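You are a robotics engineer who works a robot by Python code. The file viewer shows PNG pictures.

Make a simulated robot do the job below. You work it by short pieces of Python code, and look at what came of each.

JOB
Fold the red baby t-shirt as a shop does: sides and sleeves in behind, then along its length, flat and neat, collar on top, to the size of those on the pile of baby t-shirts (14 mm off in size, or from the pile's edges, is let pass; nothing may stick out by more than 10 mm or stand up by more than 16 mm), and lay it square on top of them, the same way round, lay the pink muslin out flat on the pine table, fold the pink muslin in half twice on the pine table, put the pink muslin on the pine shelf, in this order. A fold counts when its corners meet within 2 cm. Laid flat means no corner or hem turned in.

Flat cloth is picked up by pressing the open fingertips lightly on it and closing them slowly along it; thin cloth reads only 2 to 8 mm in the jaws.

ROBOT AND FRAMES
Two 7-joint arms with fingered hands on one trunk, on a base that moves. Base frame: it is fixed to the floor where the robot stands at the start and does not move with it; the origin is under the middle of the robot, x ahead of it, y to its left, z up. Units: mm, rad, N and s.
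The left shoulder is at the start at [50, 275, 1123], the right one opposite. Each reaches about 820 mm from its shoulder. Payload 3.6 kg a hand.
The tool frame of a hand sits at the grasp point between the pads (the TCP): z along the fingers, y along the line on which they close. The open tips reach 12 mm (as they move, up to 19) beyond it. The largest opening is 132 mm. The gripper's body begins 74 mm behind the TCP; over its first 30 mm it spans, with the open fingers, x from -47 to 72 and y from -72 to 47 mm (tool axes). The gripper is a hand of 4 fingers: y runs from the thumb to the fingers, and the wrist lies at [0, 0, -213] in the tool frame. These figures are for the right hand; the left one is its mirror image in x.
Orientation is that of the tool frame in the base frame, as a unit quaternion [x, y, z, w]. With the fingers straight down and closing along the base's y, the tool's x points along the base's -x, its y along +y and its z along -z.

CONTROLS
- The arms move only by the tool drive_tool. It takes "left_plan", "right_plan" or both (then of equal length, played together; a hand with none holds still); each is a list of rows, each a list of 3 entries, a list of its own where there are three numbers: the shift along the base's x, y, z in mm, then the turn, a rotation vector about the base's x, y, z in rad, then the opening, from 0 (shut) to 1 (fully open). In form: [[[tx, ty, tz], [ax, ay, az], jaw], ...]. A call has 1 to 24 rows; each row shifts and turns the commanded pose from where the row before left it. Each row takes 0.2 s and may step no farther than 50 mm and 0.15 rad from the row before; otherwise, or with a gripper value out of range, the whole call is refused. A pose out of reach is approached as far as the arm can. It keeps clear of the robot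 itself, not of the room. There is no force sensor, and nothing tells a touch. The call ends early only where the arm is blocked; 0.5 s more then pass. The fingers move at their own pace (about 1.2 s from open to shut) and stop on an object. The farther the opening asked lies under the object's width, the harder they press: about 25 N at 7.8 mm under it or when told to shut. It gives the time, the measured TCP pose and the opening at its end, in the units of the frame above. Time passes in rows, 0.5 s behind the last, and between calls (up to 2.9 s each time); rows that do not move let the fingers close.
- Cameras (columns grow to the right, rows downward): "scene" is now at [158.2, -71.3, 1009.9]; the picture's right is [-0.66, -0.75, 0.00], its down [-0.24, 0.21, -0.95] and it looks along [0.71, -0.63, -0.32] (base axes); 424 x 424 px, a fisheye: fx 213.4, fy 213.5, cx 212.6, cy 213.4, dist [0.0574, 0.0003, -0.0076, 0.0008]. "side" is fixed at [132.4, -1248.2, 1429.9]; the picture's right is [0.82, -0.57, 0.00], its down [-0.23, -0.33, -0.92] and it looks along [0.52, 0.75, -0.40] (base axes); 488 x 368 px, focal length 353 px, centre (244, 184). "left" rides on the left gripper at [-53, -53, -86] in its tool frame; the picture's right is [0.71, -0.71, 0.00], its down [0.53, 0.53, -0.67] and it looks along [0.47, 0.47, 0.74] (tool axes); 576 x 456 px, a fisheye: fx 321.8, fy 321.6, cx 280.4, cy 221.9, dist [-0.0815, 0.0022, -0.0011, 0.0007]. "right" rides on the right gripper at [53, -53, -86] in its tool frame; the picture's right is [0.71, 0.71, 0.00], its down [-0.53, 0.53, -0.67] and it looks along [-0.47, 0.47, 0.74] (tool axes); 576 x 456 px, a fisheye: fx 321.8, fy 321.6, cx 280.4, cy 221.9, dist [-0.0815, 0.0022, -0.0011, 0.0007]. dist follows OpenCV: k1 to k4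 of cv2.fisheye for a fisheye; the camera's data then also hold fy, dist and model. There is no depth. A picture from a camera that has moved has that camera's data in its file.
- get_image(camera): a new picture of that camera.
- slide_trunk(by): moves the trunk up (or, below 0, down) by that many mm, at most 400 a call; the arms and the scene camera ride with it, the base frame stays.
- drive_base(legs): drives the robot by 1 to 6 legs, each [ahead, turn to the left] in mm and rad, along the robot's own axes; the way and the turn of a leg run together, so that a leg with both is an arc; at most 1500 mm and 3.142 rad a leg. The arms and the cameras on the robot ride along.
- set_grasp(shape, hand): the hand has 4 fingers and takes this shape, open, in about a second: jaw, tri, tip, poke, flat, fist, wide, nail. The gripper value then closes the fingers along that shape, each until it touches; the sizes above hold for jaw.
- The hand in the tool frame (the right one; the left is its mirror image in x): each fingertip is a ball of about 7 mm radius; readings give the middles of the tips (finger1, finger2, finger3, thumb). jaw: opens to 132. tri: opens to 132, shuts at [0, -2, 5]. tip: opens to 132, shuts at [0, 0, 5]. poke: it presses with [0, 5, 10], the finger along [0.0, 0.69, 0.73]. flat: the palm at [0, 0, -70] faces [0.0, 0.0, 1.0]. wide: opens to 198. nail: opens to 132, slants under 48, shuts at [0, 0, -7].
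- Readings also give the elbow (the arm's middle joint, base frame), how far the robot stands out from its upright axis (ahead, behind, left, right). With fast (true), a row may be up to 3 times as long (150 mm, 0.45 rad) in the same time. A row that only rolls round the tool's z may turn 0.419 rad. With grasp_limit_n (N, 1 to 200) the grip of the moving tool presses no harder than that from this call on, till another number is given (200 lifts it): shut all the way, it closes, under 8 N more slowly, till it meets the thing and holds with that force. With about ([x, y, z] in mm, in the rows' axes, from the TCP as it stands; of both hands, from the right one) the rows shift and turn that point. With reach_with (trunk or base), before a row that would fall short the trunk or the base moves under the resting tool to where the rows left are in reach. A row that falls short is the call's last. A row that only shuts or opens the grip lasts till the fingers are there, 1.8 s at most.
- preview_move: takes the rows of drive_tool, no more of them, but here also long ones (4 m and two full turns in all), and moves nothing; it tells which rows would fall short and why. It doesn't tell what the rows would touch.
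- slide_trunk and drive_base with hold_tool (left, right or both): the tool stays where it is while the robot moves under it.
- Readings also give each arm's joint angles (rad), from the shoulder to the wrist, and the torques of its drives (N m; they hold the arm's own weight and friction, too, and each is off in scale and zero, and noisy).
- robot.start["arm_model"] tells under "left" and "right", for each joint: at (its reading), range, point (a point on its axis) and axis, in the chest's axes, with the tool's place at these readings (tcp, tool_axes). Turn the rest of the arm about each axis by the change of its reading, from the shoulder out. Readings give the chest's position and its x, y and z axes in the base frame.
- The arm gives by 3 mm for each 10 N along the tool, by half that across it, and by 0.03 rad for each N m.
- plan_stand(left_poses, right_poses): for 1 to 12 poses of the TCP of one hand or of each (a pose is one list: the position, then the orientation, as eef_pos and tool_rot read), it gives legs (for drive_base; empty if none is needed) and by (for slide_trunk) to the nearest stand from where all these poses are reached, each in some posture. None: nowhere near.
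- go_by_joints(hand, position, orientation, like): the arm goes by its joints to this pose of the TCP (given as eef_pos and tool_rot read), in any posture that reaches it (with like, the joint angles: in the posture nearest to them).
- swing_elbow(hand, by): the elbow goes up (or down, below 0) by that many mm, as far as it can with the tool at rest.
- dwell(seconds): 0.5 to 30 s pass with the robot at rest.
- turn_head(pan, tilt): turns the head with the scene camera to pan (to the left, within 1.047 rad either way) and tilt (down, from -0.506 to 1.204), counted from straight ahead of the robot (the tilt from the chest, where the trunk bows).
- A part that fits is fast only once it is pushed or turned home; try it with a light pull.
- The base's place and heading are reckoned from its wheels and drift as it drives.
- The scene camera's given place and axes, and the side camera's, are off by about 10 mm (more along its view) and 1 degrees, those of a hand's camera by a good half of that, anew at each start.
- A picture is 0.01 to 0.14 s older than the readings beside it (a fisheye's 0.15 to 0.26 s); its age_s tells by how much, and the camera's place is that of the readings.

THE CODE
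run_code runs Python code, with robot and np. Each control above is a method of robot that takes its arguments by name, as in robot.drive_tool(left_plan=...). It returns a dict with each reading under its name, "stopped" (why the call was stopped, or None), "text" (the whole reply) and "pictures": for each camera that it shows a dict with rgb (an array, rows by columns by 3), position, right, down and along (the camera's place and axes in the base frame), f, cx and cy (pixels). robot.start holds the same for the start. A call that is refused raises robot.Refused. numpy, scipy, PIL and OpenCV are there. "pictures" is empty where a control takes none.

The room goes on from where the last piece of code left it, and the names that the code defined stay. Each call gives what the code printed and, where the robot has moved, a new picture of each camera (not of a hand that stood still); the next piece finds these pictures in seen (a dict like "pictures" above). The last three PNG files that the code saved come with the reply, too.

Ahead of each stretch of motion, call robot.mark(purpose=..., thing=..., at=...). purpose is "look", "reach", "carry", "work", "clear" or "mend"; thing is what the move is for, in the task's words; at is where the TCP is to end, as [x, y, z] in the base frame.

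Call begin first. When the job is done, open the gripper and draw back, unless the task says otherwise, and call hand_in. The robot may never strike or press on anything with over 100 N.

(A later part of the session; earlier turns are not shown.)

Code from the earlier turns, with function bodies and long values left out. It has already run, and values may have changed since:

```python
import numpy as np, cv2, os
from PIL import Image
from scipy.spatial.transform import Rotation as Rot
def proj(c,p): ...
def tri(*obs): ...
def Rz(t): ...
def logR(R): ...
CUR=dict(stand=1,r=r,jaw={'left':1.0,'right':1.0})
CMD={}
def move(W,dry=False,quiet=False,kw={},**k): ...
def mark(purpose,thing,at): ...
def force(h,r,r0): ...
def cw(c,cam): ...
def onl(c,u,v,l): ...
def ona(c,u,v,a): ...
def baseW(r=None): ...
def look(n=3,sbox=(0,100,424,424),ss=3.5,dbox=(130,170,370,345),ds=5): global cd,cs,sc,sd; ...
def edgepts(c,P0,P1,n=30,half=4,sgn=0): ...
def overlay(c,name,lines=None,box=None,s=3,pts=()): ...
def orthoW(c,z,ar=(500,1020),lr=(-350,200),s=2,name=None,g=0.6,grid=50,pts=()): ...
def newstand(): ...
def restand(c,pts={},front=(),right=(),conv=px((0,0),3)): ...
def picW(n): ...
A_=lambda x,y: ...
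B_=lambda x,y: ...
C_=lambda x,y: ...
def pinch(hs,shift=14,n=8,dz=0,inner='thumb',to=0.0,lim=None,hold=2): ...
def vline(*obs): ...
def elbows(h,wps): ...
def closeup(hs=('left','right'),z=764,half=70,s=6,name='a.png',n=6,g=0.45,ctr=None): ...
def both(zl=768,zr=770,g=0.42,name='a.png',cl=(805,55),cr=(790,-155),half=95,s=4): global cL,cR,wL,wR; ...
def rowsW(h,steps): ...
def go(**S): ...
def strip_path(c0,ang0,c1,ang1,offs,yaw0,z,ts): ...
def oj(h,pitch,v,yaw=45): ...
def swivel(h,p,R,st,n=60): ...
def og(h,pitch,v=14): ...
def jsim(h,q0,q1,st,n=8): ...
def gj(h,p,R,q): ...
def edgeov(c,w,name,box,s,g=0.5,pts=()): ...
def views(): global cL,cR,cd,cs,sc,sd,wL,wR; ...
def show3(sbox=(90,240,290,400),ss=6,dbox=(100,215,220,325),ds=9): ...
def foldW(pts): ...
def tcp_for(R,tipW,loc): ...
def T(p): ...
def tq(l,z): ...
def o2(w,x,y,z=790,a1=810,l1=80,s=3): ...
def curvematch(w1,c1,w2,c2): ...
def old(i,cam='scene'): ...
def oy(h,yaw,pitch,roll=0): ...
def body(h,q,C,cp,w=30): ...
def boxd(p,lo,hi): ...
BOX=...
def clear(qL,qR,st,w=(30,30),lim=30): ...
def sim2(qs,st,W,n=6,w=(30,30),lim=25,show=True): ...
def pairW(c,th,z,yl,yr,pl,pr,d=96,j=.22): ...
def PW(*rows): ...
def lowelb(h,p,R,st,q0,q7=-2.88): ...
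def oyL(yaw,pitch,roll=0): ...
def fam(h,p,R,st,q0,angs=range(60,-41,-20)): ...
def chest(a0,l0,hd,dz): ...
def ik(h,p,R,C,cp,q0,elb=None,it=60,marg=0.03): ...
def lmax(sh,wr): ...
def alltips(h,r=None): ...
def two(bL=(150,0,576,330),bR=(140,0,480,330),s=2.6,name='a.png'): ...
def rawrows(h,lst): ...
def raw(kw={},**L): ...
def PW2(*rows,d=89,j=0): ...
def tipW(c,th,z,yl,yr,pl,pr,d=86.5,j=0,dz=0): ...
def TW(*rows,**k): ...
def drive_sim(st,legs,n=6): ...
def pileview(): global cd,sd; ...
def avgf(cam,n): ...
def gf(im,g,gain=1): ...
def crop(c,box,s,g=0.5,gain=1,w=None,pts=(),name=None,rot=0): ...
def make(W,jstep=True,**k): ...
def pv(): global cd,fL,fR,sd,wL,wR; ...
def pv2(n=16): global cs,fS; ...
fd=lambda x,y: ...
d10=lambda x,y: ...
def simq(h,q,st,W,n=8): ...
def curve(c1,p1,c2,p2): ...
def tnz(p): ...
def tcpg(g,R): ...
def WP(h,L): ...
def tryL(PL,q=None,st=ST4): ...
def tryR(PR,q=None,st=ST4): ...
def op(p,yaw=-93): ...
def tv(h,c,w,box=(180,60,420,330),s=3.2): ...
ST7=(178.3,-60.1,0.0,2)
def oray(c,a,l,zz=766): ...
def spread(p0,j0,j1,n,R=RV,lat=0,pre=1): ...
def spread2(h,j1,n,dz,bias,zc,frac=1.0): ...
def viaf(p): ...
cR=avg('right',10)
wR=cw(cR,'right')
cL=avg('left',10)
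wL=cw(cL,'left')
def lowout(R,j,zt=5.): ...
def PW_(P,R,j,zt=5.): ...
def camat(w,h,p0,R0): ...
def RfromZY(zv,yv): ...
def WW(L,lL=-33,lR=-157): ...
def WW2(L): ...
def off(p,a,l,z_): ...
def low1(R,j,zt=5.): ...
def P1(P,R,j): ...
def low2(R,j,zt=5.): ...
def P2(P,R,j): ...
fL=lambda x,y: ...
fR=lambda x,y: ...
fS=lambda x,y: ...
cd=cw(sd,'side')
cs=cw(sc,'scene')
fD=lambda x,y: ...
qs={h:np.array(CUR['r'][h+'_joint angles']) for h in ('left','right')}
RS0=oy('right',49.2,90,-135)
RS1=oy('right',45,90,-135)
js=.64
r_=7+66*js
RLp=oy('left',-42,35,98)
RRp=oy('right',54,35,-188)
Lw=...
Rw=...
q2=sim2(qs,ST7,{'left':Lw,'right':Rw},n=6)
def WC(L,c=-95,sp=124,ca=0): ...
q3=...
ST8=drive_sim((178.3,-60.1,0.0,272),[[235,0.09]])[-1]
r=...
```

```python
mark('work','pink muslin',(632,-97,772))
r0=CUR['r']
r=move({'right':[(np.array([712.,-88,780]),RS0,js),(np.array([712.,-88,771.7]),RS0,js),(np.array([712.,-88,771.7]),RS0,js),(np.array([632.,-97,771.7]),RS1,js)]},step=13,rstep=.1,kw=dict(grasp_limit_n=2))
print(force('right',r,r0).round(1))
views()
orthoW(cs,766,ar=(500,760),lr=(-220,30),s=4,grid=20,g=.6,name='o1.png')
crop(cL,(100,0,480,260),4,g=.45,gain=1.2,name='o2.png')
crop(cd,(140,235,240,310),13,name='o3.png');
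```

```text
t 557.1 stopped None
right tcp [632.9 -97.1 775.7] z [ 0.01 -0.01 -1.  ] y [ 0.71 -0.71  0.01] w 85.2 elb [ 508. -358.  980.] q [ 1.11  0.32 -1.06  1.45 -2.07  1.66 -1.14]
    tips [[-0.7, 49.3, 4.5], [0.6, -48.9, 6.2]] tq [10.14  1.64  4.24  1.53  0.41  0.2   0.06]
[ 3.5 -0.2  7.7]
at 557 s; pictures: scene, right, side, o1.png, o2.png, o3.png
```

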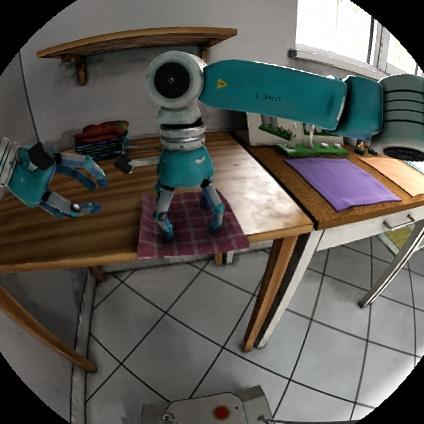

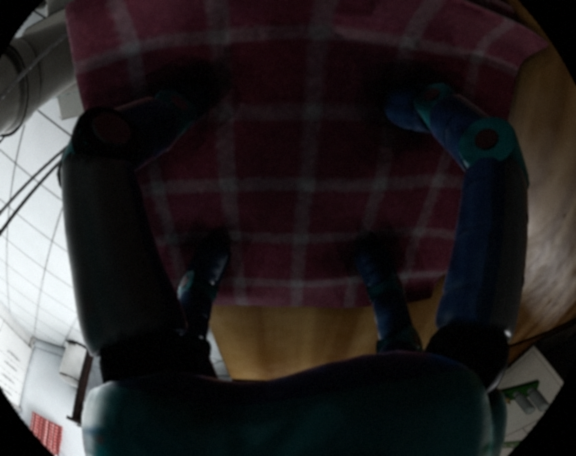

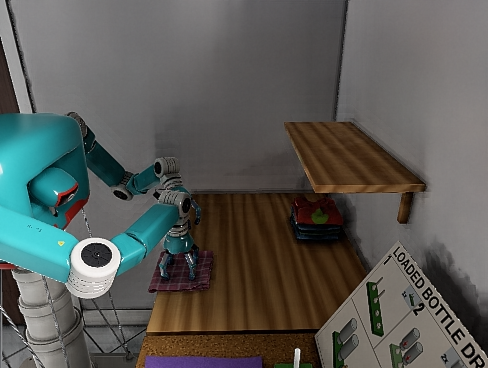

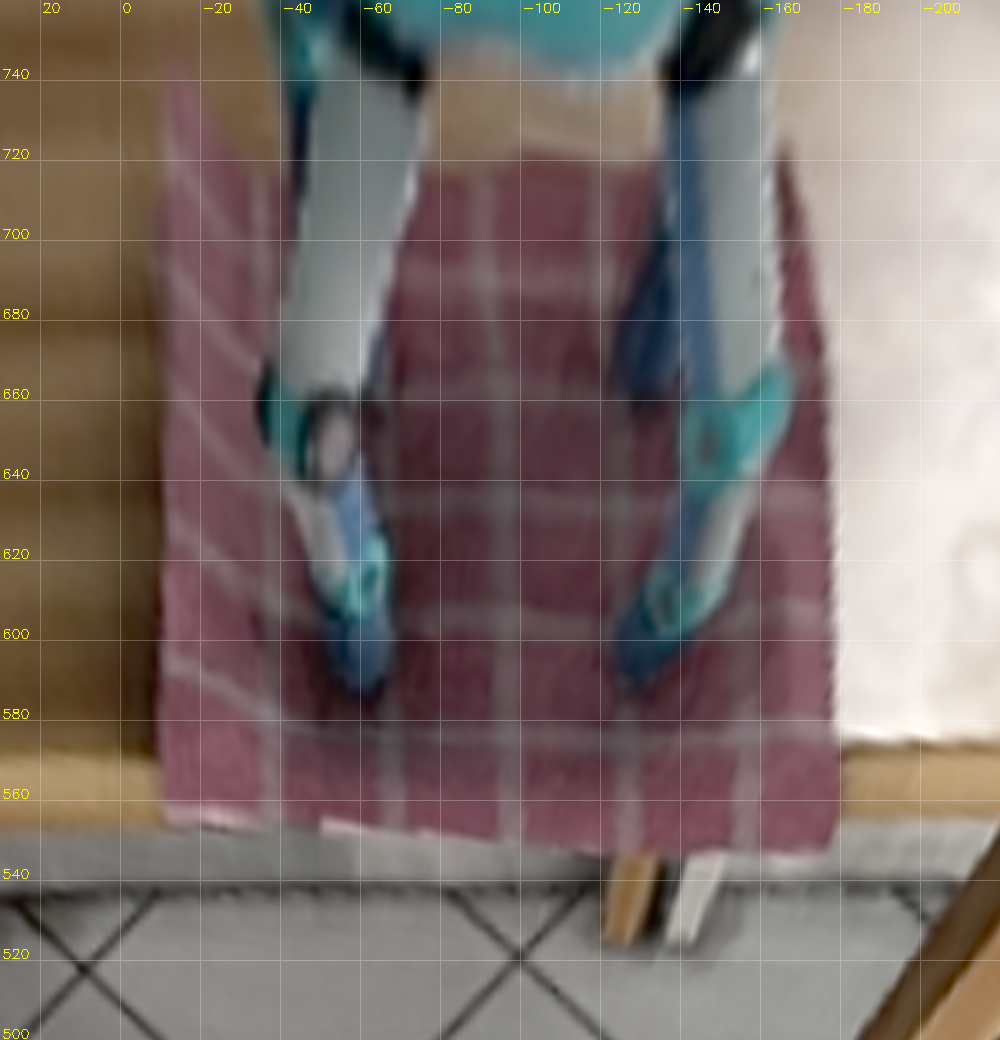

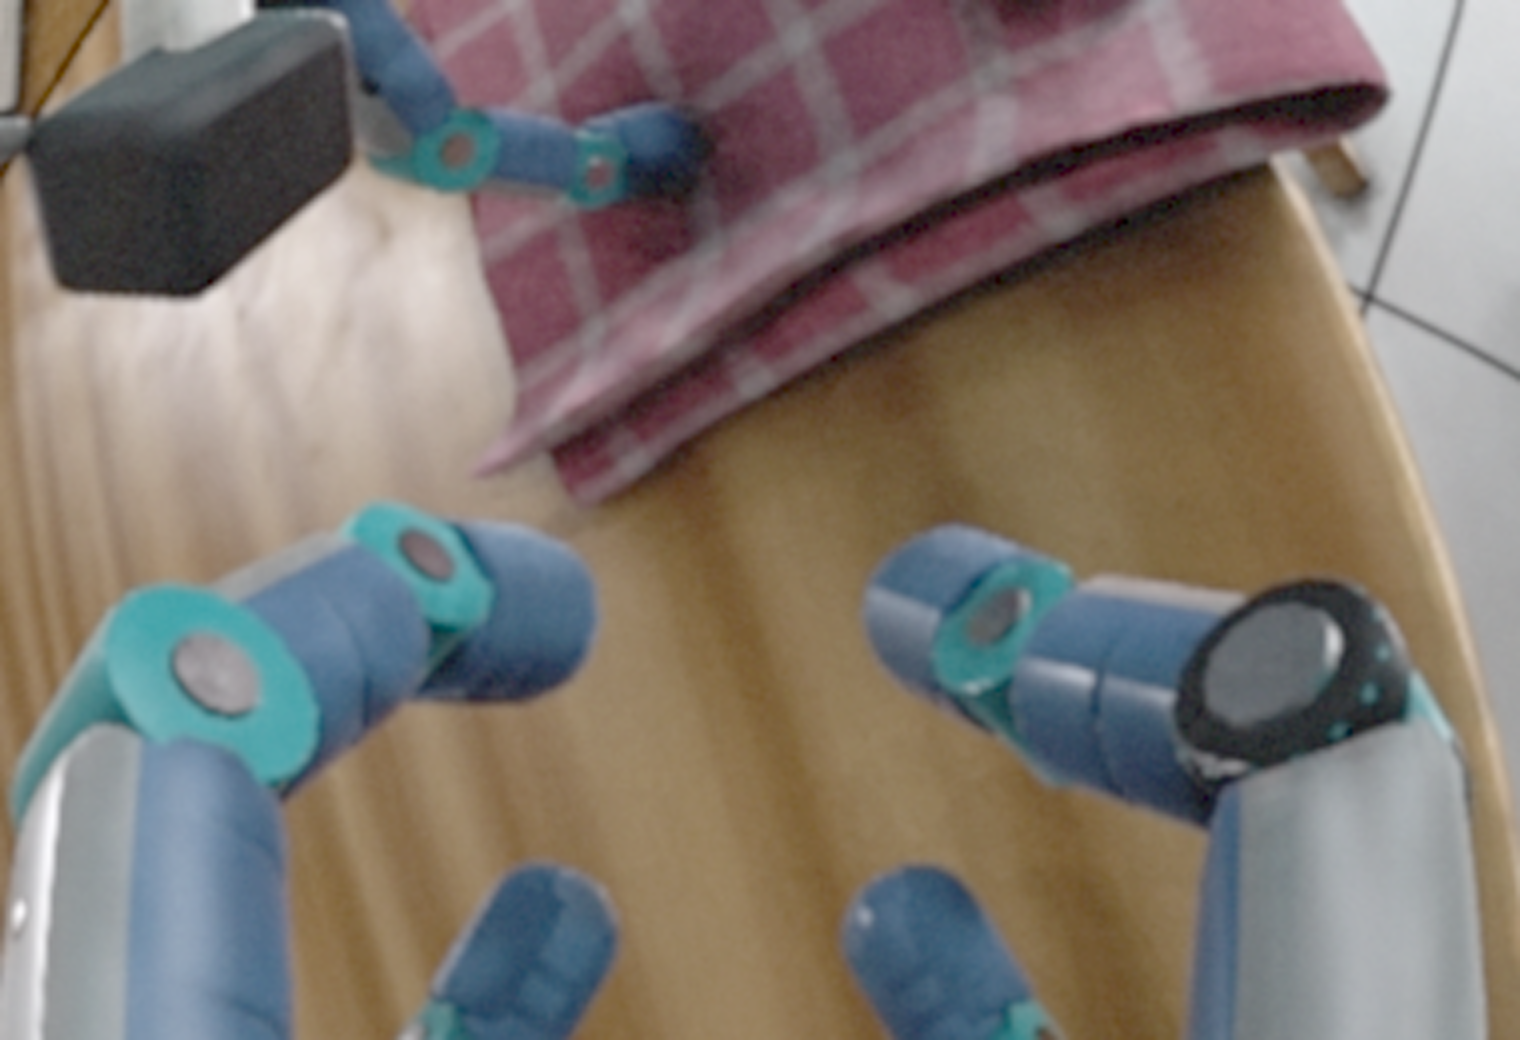

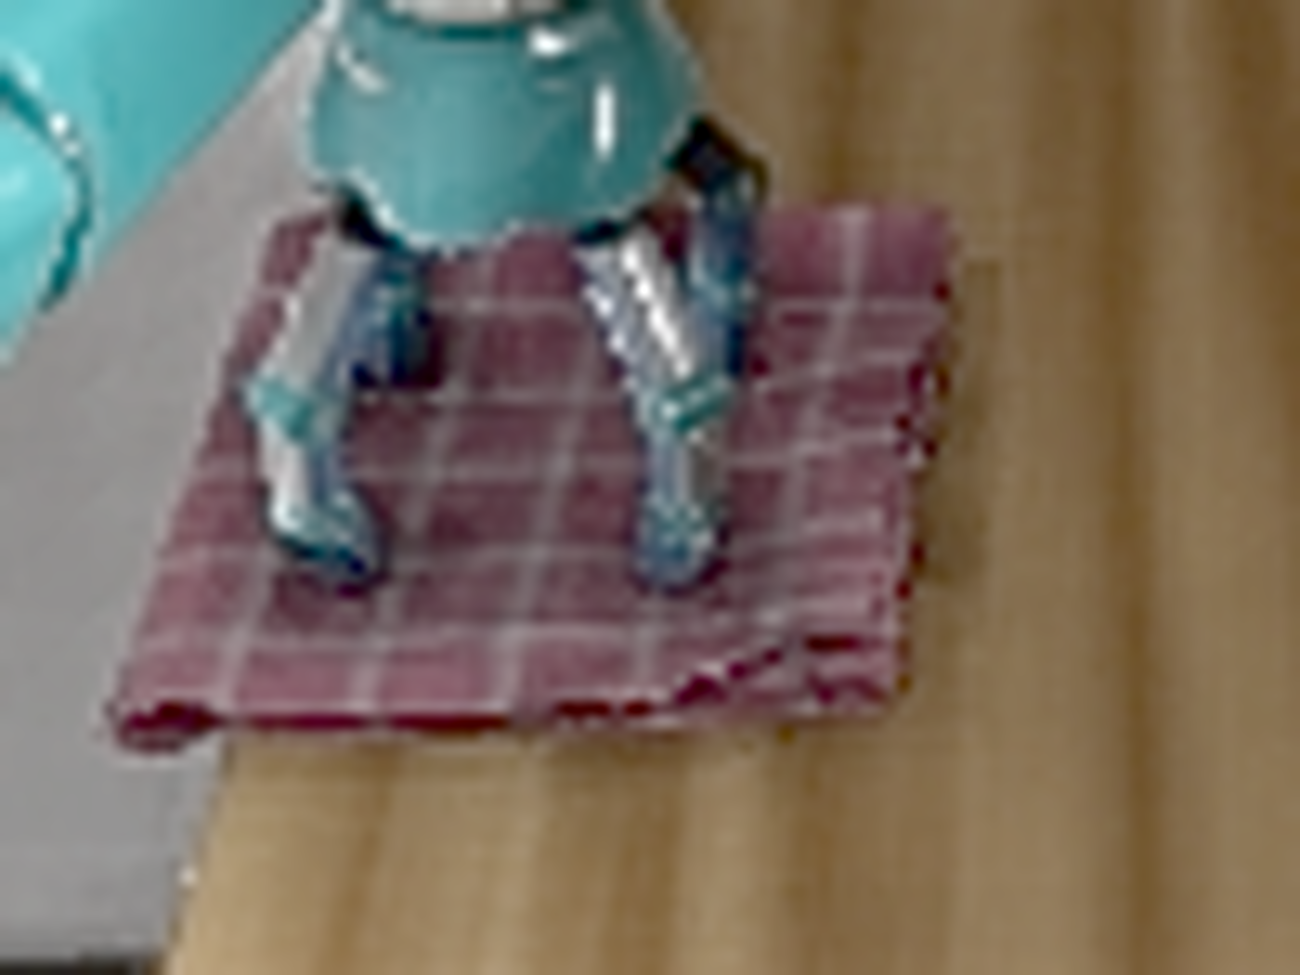

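```python
qs={h:np.array(CUR['r'][h+'_joint angles']) for h in ('left','right')}
RLp=oy('left',-42,33,94); RRp=oy('right',54,33,-184)
Lw=[(np.array([615.,45,832]),oy('left',-54,40,70),.33),(np.array([555.,15,818]),oy('left',-46,35,86),.36),(np.array([524.,-8,785]),RLp,.38),PW_((540,4,743),RLp,.38)]
Rw=[(np.array([632.,-98,812]),RS1,js),(np.array([565.,-165,828]),oy('right',50,62,-158),.42),(np.array([522.,-180,790]),oy('right',54,40,-178),.38),PW_((540,-194,740),RRp,.38)]
q2=sim2(qs,ST7,{'left':Lw,'right':Rw},n=6)
E,Q,err,Wr=simq('left',qs['left'],ST7,Lw,n=3); print(E[:,1].round())
fL=lambda x,y:(wL,100+(x+.5)/4-.5,(y+.5)/4-.5)
print(tri(fL(1385,90),(cs,*proj(cs,np.array([556,-12,766.])))))
```

```text
l [615.  45. 832.] err 0 elb [320. 337. 831.] wr [518. 178. 970.] [ 0.3   0.43 -0.37  2.15  0.77 -1.3   0.96]
r [632. -98. 812.] err 0 elb [ 512. -360.  993.] wr [ 632.  -98. 1027.] [ 1.16  0.34 -1.01  1.48 -2.    1.73 -1.12]
      {'Rfing-table': 14, 'Lfing-Rcam': 19}
l [555.  15. 818.] err 0 elb [255. 329. 810.] wr [433. 142. 941.] [ 0.1   0.4  -0.56  2.34  0.4  -1.17  0.91]
r [ 565. -165.  828.] err 0 elb [ 437. -521.  972.] wr [ 500. -243. 1018.] [ 0.84  0.82 -0.97  2.26 -2.24  1.36 -1.4 ]
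      {}
l [524.  -8. 785.] err 0 elb [208. 314. 801.] wr [390. 113. 902.] [-0.03  0.36 -0.72  2.32  0.13 -1.04  0.85]
r [ 522. -180.  790.] err 0 elb [ 337. -588.  953.] wr [ 425. -313.  928.] [ 0.48  1.04 -1.06  2.39 -2.72  0.77 -1.74]
      {}
l [529. -19. 763.] err 0 elb [207. 306. 799.] wr [395. 102. 880.] [-0.03  0.33 -0.74  2.23  0.1  -0.97  0.85]
r [ 525. -174.  760.] err 0 elb [ 296. -579.  915.] wr [ 419. -320.  877.] [ 0.29  0.96 -0.99  2.27 -2.83  0.57 -1.95]
      {'Lfing-table': 22, 'Rfing-table': 23}
[336. 337. 337. 335. 333. 329. 324. 319. 314. 312. 309. 306.]
(array([552.37, -11.95, 768.79]), [1.2, 1.2])
at 557 s; pictures: none, as the robot has not moved
```

```python
mark('reach','pink muslin',(532,-22,767))
Lw[-1]=PW_((543,2,746),RLp,.41); Lw[-2]=(np.array([522.,-8,788]),RLp,.41)
Rw[-1]=PW_((543,-192,742),RRp,.41); Rw[-2]=(np.array([520.,-180,790]),oy('right',54,40,-178),.41)
r=move({'left':Lw,'right':Rw},step=42,rstep=.145)
views()
for h in ('left','right'): print(h,[t.round(1) for t in alltips(h)])
a=crop(cL,(150,0,420,290),3.2,w=wL,pts=[(548,-12,768),(576,-12,759.5)]); b=crop(cR,(150,0,420,290),3.2,w=wR,pts=[(548,-179,762),(576,-179,759.5)])
Image.fromarray(np.hstack([a,b])).save('o2.png')
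overlay(cs,'o1.png',box=(80,170,310,310),s=7)
crop(cd,(125,235,225,310),13,name='o3.png');
```

```text
t 560.1 stopped None
left tcp [532.  -22.9 768.2] z [ 0.62 -0.56 -0.55] y [0.75 0.22 0.63] w 51.9 elb [209. 300. 807.] q [-0.03  0.32 -0.74  2.22  0.08 -0.96  0.84]
    tips [[0.4, 34.3, 6.5], [-0.2, -32.7, 6.1]] tq [ 2.24 -0.41  0.95  4.49 -0.04  0.46  0.06]
right tcp [ 526.3 -170.7  764.1] z [ 0.49  0.68 -0.55] y [ 0.77 -0.05  0.63] w 53.7 elb [ 299. -575.  917.] q [ 0.29  0.94 -0.99  2.26 -2.85  0.58 -1.96]
    tips [[0.3, 32.8, 4.6], [0.2, -32.5, 5.0]] tq [ 5.87  4.91  3.98  3.51  0.08 -0.47 -0.06]
left [array([527.4, -53. , 782.6]), array([561.7, -18.8, 786. ]), array([543.7,   1.4, 745.5]), array([511.3, -33.5, 744.4])]
right [array([ 515.1, -142.8,  779.1]), array([ 553.8, -169.1,  782.5]), array([ 542.4, -192.3,  742.8]), array([ 503.6, -165.4,  740.9])]
at 560 s; pictures: scene, right, left, side, o2.png, o1.png, o3.png
```

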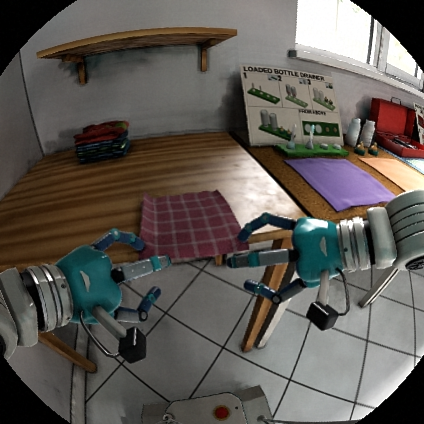

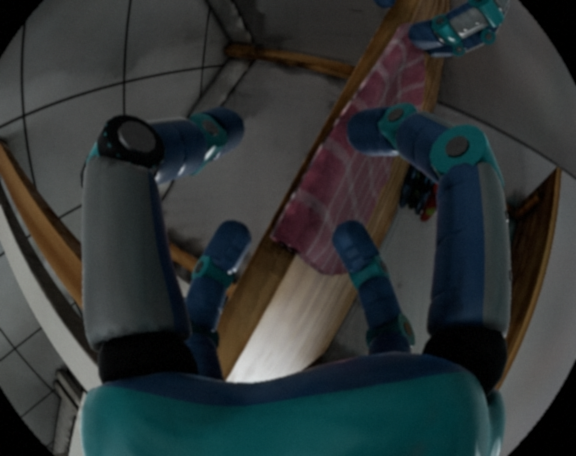

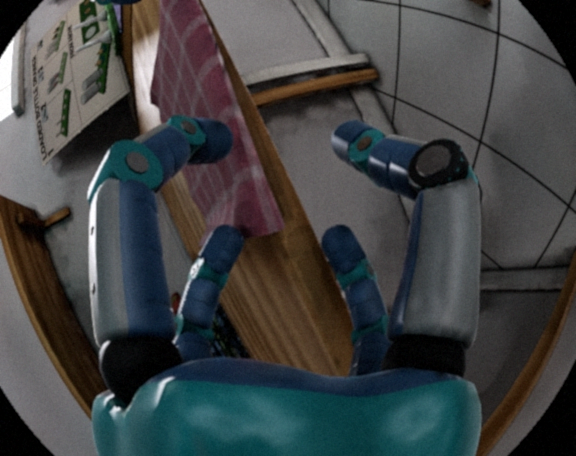

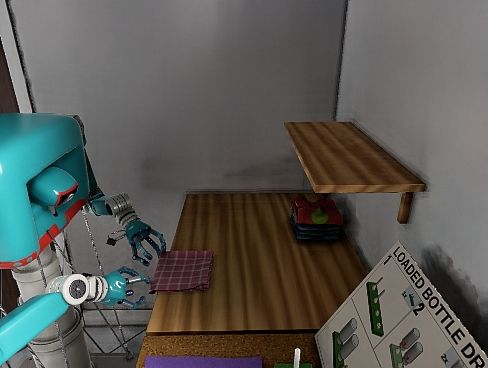

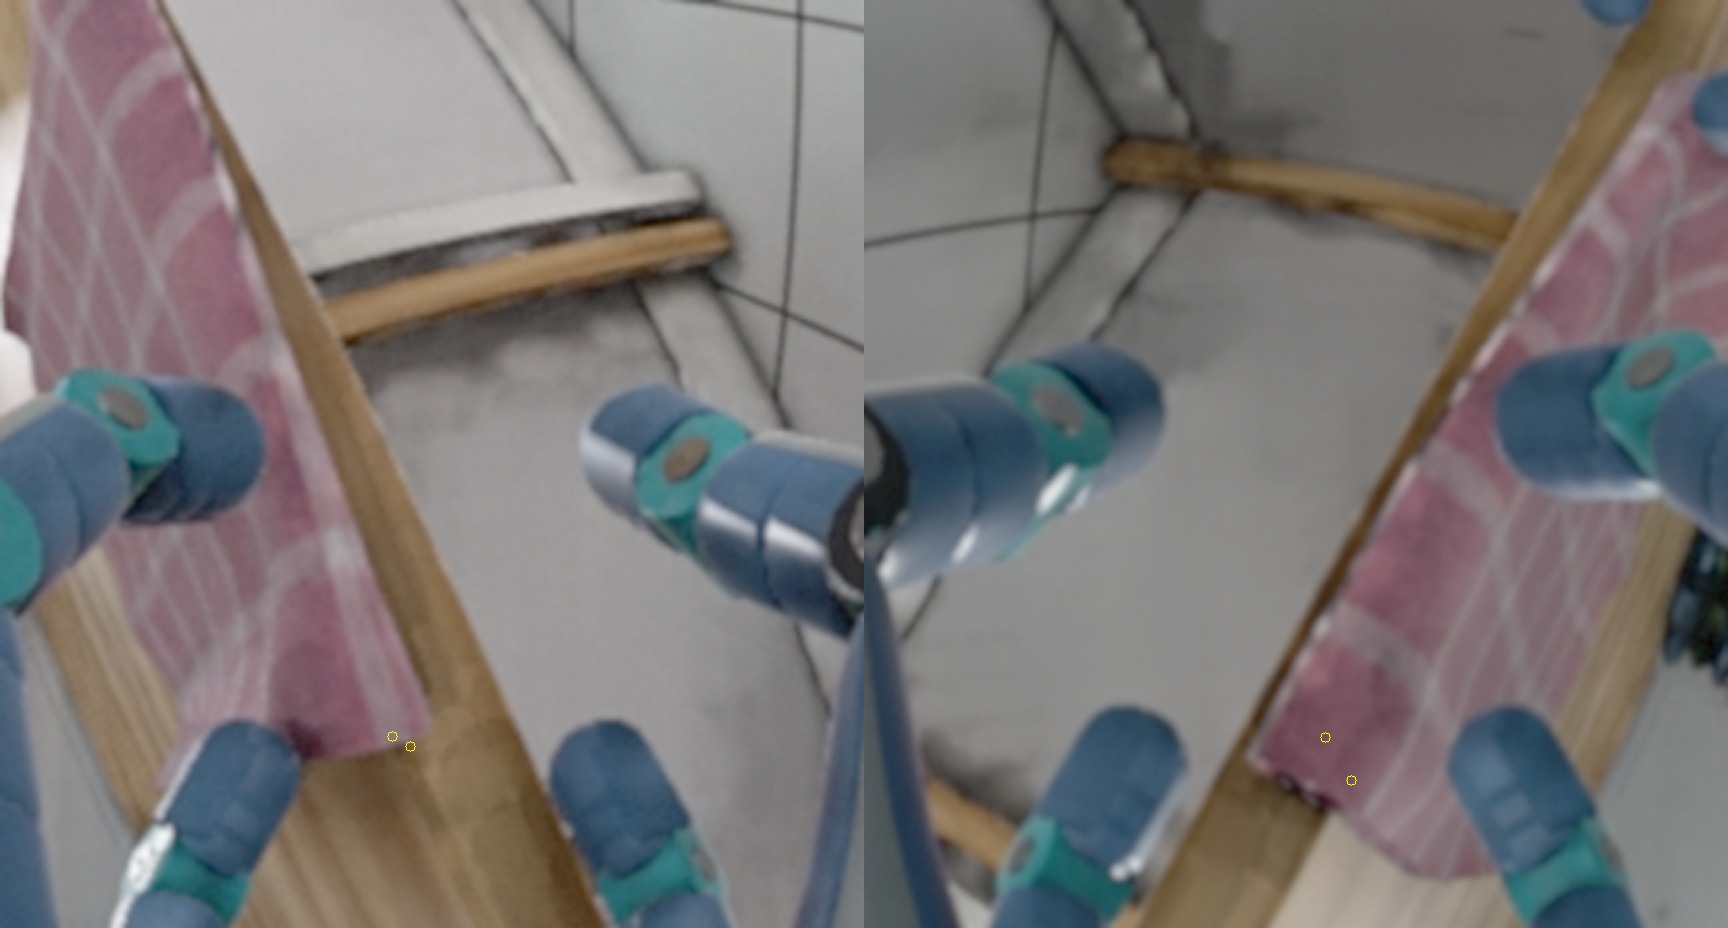

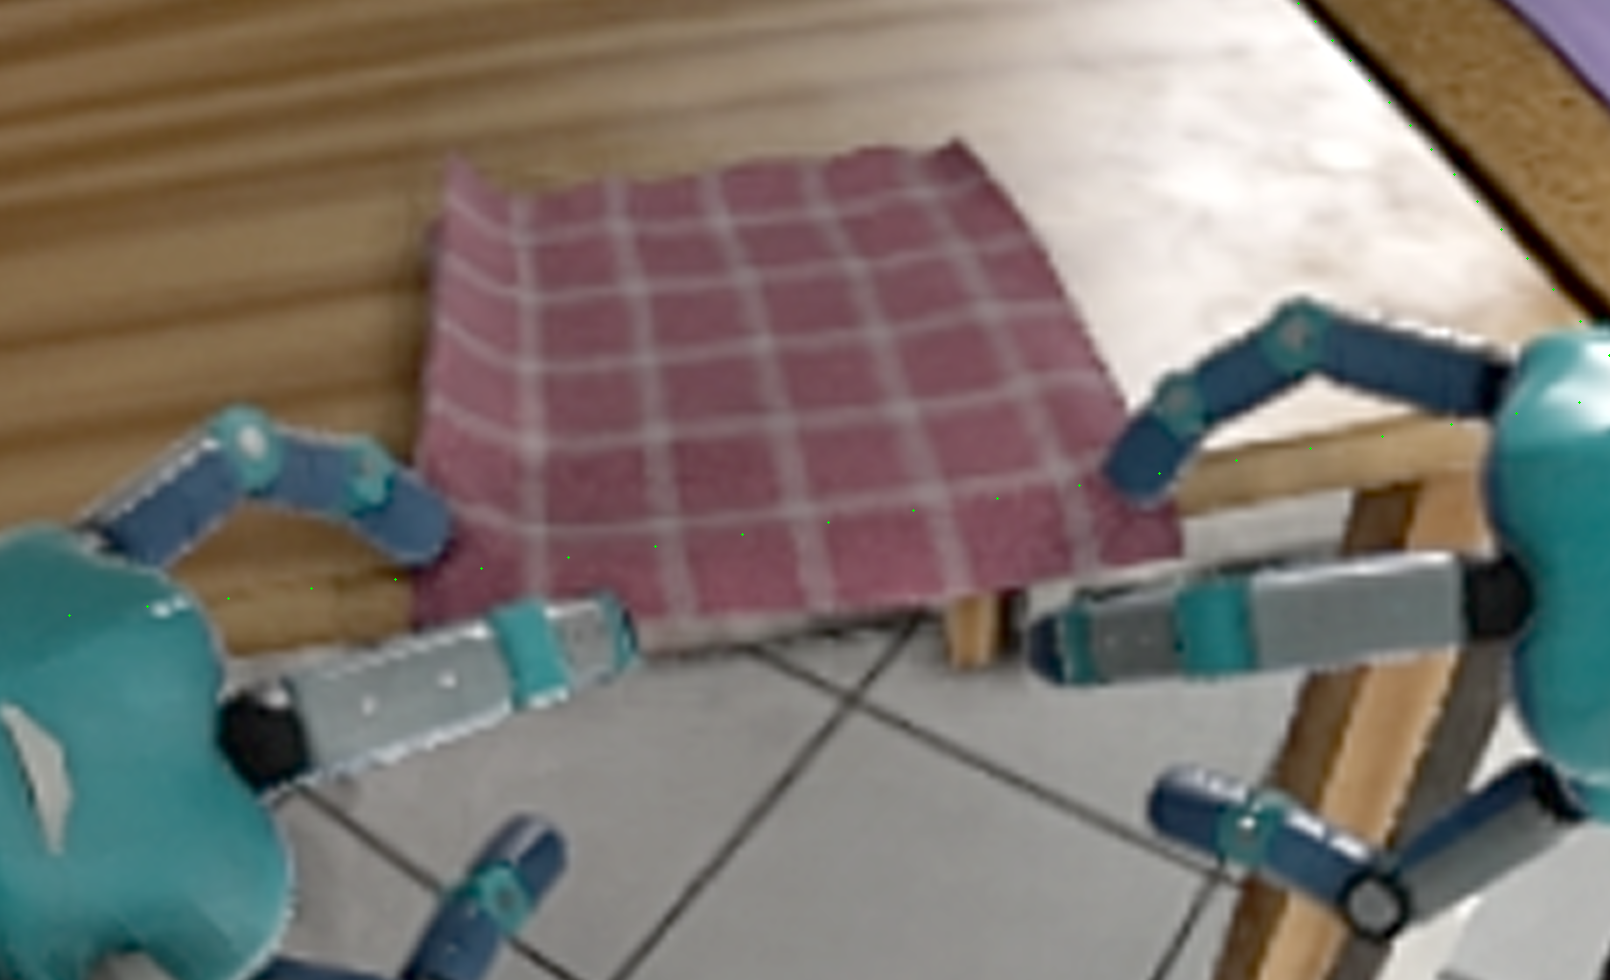

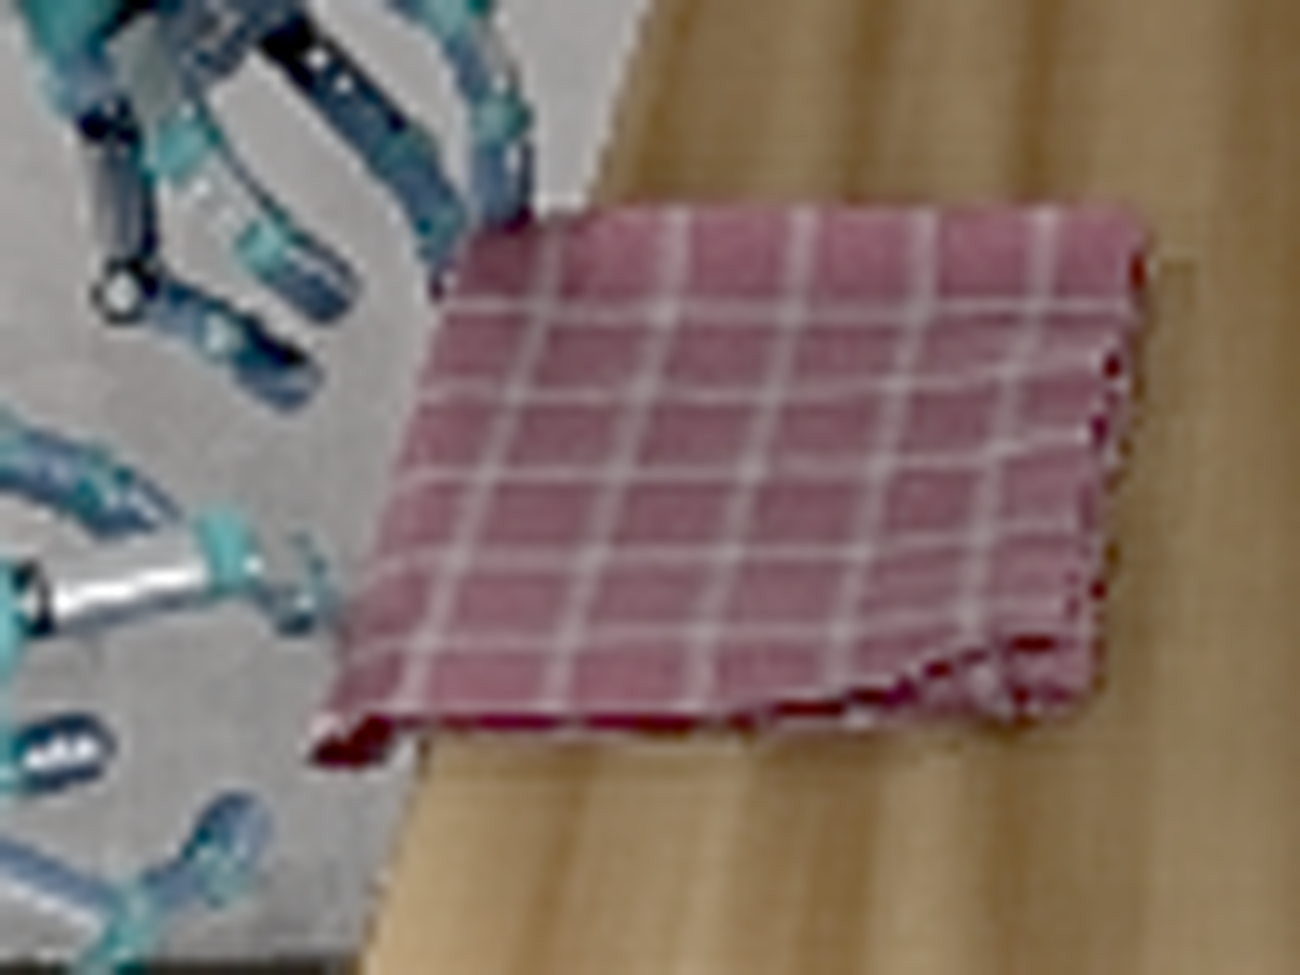

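```python
mark('reach','pink muslin',(559,-31,763))
RRp=oy('right',56,35,-186); RLp=oy('left',-42,33,95)
WL2=[PW_(P,RLp,j) for P,j in [((551,-6,745),.41),((559,-16,745),.39),((564.5,-26,746),.35),((565,-28,749),.29),((565,-28,753),.22),((565,-28,756),.14),((565,-28,758),.06),((565,-28,758.5),0),((565,-28,758.5),0),((565,-28,758.5),0)]]
WR2=[PW_(P,RRp,j) for P,j in [((551,-183,739),.41),((559,-172,739),.39),((565,-162,742),.35),((565.5,-160,746),.29),((565.5,-160,751),.22),((565.5,-160,755),.14),((565.5,-160,758),.06),((565.5,-160,758.5),0),((565.5,-160,758.5),0),((565.5,-160,758.5),0)]]
qs={h:np.array(CUR['r'][h+'_joint angles']) for h in ('left','right')}
_=sim2(qs,ST7,{'left':WL2[1:5]+WL2[7:8],'right':WR2[1:5]+WR2[7:8]},n=2)
r0=CUR['r']
r=raw(left=WL2,right=WR2,kw=dict(grasp_limit_n=12))
views()
for h in ('left','right'): print(h,[t.round(1) for t in alltips(h)],force(h,r,r0).round(1))
a=crop(cL,(170,70,400,310),3.6,w=wL); b=crop(cR,(170,70,400,310),3.6,w=wR)
Image.fromarray(np.hstack([a,b])).save('o2.png')
overlay(cs,'o1.png',box=(80,170,310,310),s=7)
crop(cd,(125,235,225,310),13,name='o3.png');
```

```text
l [548. -40. 765.] err 0 elb [229. 286. 795.] wr [414.  81. 882.] [ 0.04  0.27 -0.75  2.17  0.09 -0.99  0.84]
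r [ 542. -151.  759.] err 0 elb [ 333. -563.  915.] wr [ 444. -298.  882.] [ 0.43  0.9  -1.05  2.21 -2.76  0.62 -1.99]
      {'Rfing-table': 9, 'Lfing-table': 10}
l [554. -47. 765.] err 0 elb [236. 279. 794.] wr [420.  73. 882.] [ 0.06  0.25 -0.75  2.14  0.08 -0.99  0.84]
r [ 549. -143.  760.] err 0 elb [ 341. -556.  912.] wr [ 451. -289.  884.] [ 0.45  0.88 -1.06  2.19 -2.75  0.64 -1.99]
      {'Rfing-table': 3, 'Lfing-table': 4}
l [555. -46. 766.] err 0 elb [237. 280. 794.] wr [421.  74. 883.] [ 0.06  0.25 -0.74  2.14  0.09 -0.99  0.84]
r [ 552. -144.  762.] err 0 elb [ 343. -556.  914.] wr [ 453. -290.  886.] [ 0.46  0.88 -1.06  2.19 -2.74  0.64 -1.99]
      {'Rfing-table': 3, 'Lfing-table': 4}
l [556. -42. 767.] err 0 elb [238. 283. 795.] wr [423.  78. 884.] [ 0.06  0.26 -0.74  2.14  0.1  -1.    0.84]
r [ 554. -148.  765.] err 0 elb [ 344. -559.  918.] wr [ 455. -294.  888.] [ 0.47  0.9  -1.05  2.19 -2.73  0.63 -1.99]
      {'Rfing-table': 3, 'Lfing-table': 4}
l [560. -31. 765.] err 0 elb [239. 293. 798.] wr [426.  90. 882.] [ 0.06  0.29 -0.72  2.15  0.14 -0.98  0.83]
r [ 560. -158.  765.] err 0 elb [ 345. -566.  928.] wr [ 462. -304.  888.] [ 0.48  0.93 -1.06  2.18 -2.69  0.59 -2.  ]
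      {'Rfing-table': 0, 'Lfing-table': 3}
t 562.8 stopped None
left tcp [558.2 -30.9 766.6] z [ 0.62 -0.56 -0.54] y [0.74 0.2  0.64] w 0.0 elb [236. 293. 805.] q [ 0.05  0.29 -0.72  2.15  0.12 -0.95  0.83]
    tips [[0.6, 11.1, 6.1], [0.7, -9.4, 6.3]] tq [ 4.01 -0.36  2.05  2.73 -0.48  0.26  0.03]
right tcp [ 558.4 -158.1  766.1] z [ 0.46  0.68 -0.57] y [0.77 0.02 0.64] w 0.0 elb [ 329. -559.  914.] q [ 0.39  0.88 -0.96  2.18 -2.66  0.62 -2.13]
    tips [[-0.4, 11.5, 7.4], [-0.1, -7.1, 7.1]] tq [ 6.48  4.87  5.11  2.88 -0.1  -0.17 -0.01]
left [array([560.3, -44.6, 767.9]), array([570.3, -31.6, 770.1]), array([565.4, -28.9, 758.6]), array([555.3, -35.8, 756.8])] [-8.5  3.6  4. ]
right [array([ 559. , -147.7,  764.3]), array([ 570.8, -153.1,  769. ]), array([ 566.6, -159.7,  756.4]), array([ 556.3, -153.4,  757.4])] [-2.9 -0.5  0.4]
at 563 s; pictures: scene, right, left, side, o2.png, o1.png, o3.png
```

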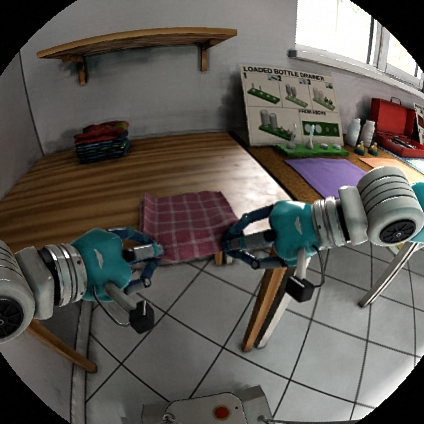

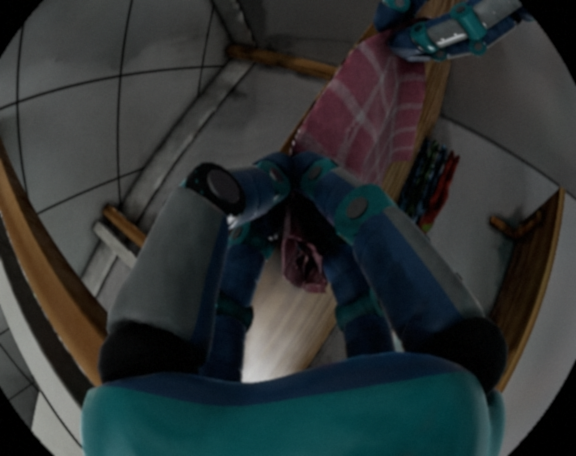

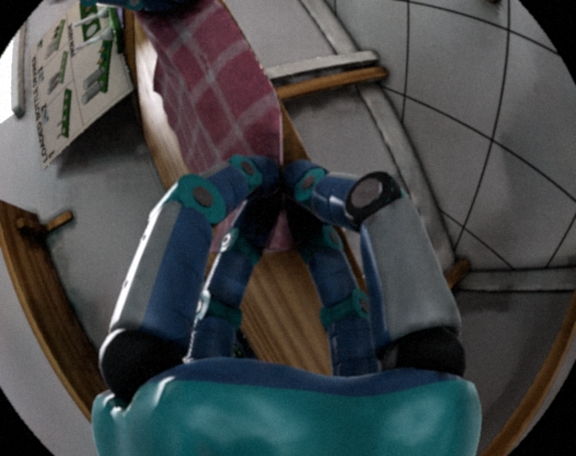

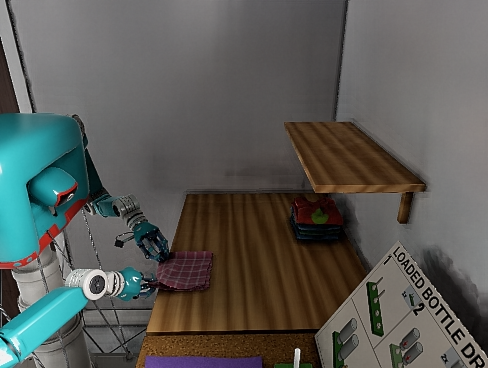

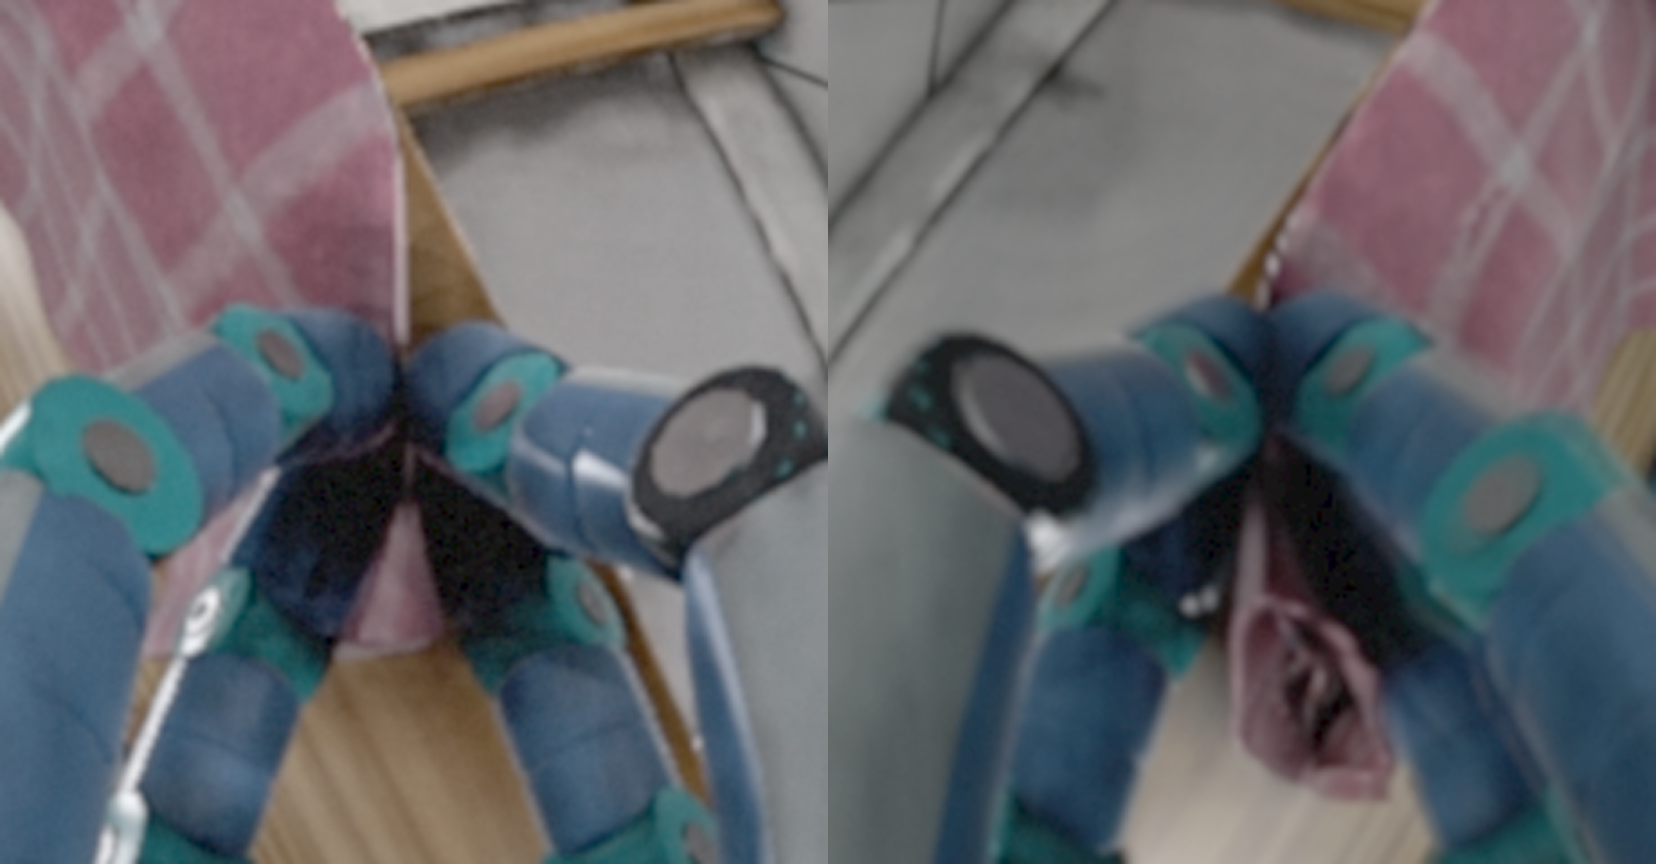

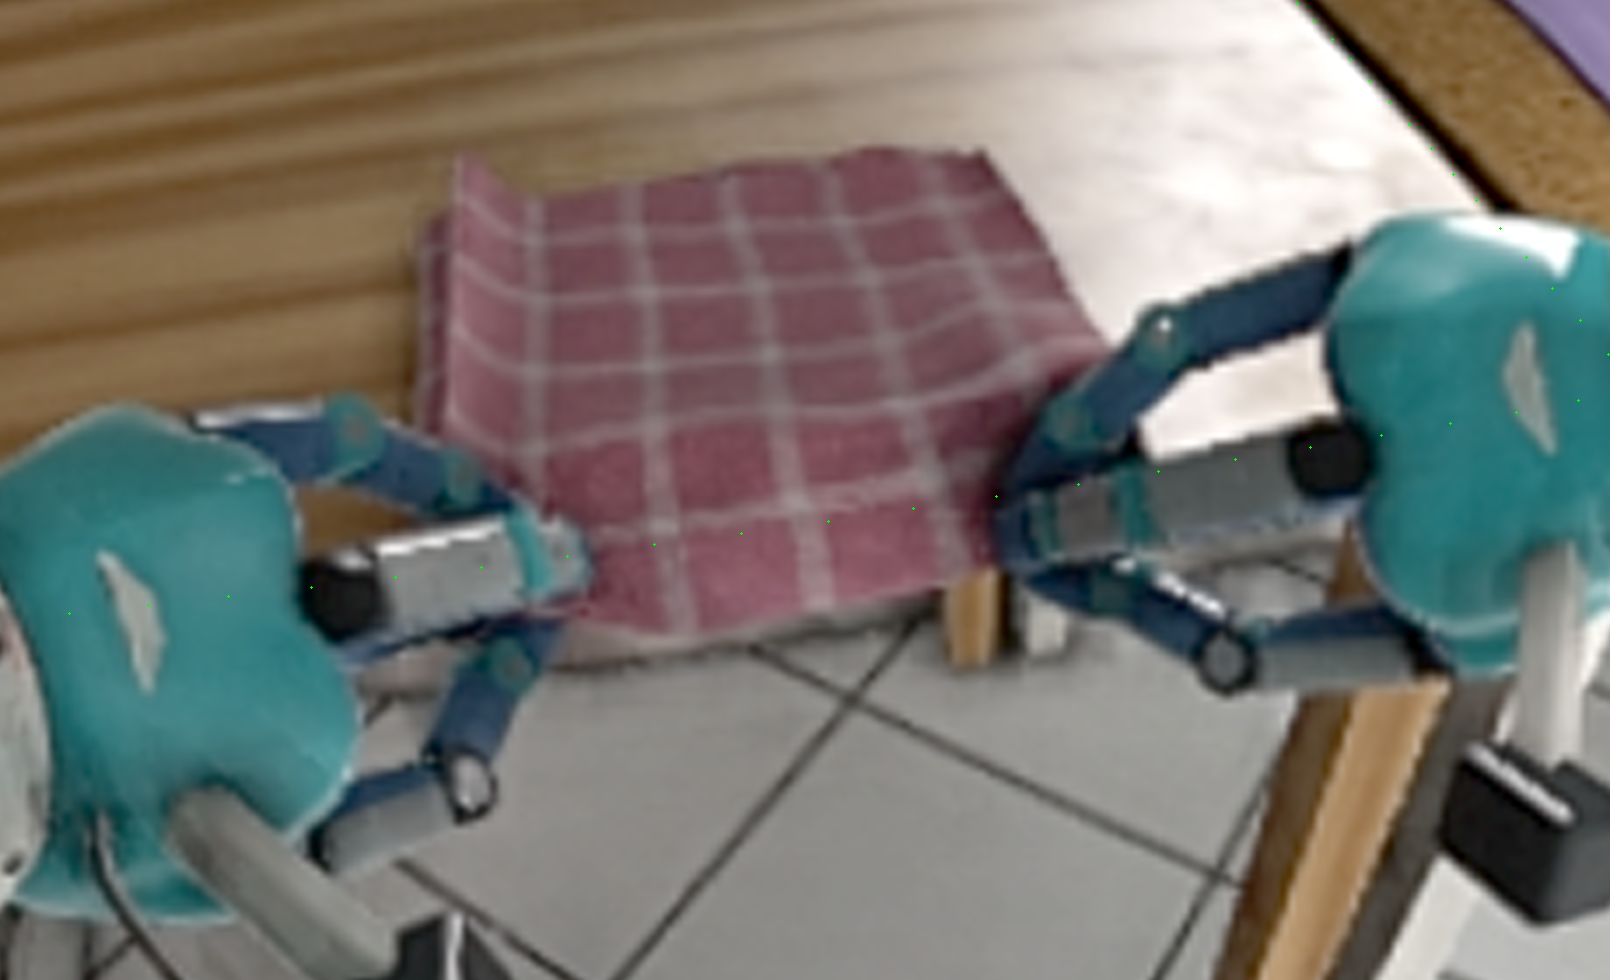

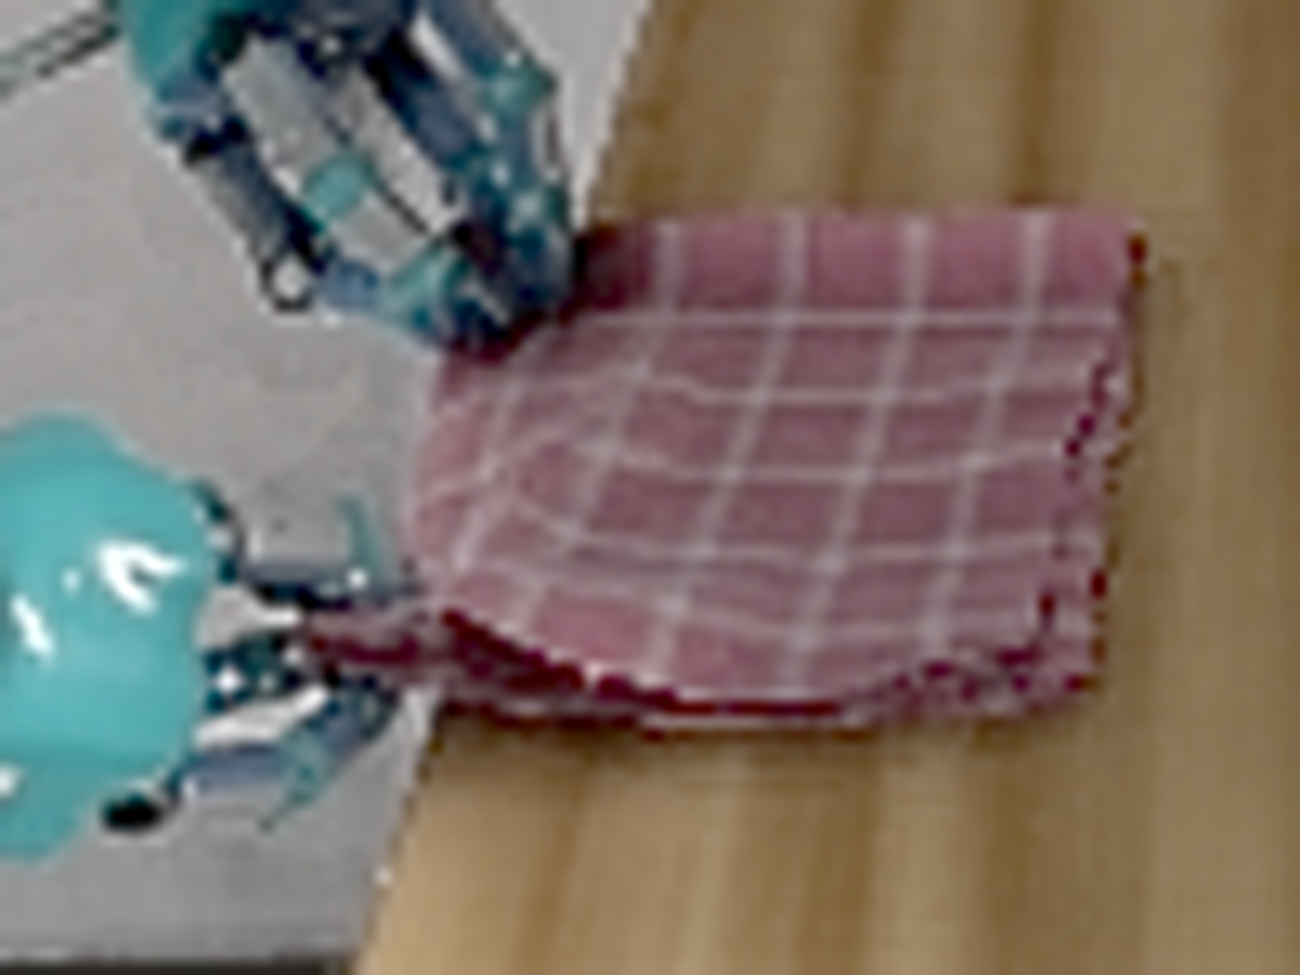

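```python
mark('carry','pink muslin',(736,-28,1005))
Wc=WC([(560,780,43,56,33,92),(572,830,46,55,36,80),(610,885,49,54,39,68),(660,935,50,53,41,62),(720,985,50,52,42,60),(760,1030,50,50,42,60)],c=-94,sp=120)
r=move(Wc,step=24,rstep=.12)
views()
overlay(cs,'o1.png',box=(100,60,290,230),s=8)
crop(cd,(170,150,280,290),8,name='o3.png')
a=crop(cL,(130,0,460,370),2.6,g=.45,gain=1.2); b=crop(cR,(130,0,460,370),2.6,g=.45,gain=1.2)
Image.fromarray(np.hstack([a,b])).save('o2.png')
```

```text
t 566.9 stopped None
left tcp [ 756.4  -31.9 1035.6] z [ 0.48 -0.57 -0.67] y [0.85 0.49 0.19] w 0.0 elb [495. 184. 957.] q [ 1.02  0.06 -0.07  1.66  0.6  -1.72  1.15]
    tips [[-0.4, 8.7, 6.6], [-0.6, -8.0, 5.9]] tq [12.63  3.74  2.66  2.38 -0.73  0.1   0.04]
right tcp [ 754.9 -157.2 1036.3] z [ 0.48  0.58 -0.67] y [ 0.85 -0.48  0.19] w 0.0 elb [ 497. -482. 1043.] q [ 1.12  0.73 -0.58  1.74 -1.93  1.25 -1.7 ]
    tips [[-0.1, 8.8, 7.1], [-0.4, -6.8, 7.2]] tq [12.87  6.48  7.01 -0.2  -0.77  0.3   0.1 ]
at 568 s; pictures: scene, right, left, side, o1.png, o3.png, o2.png
```

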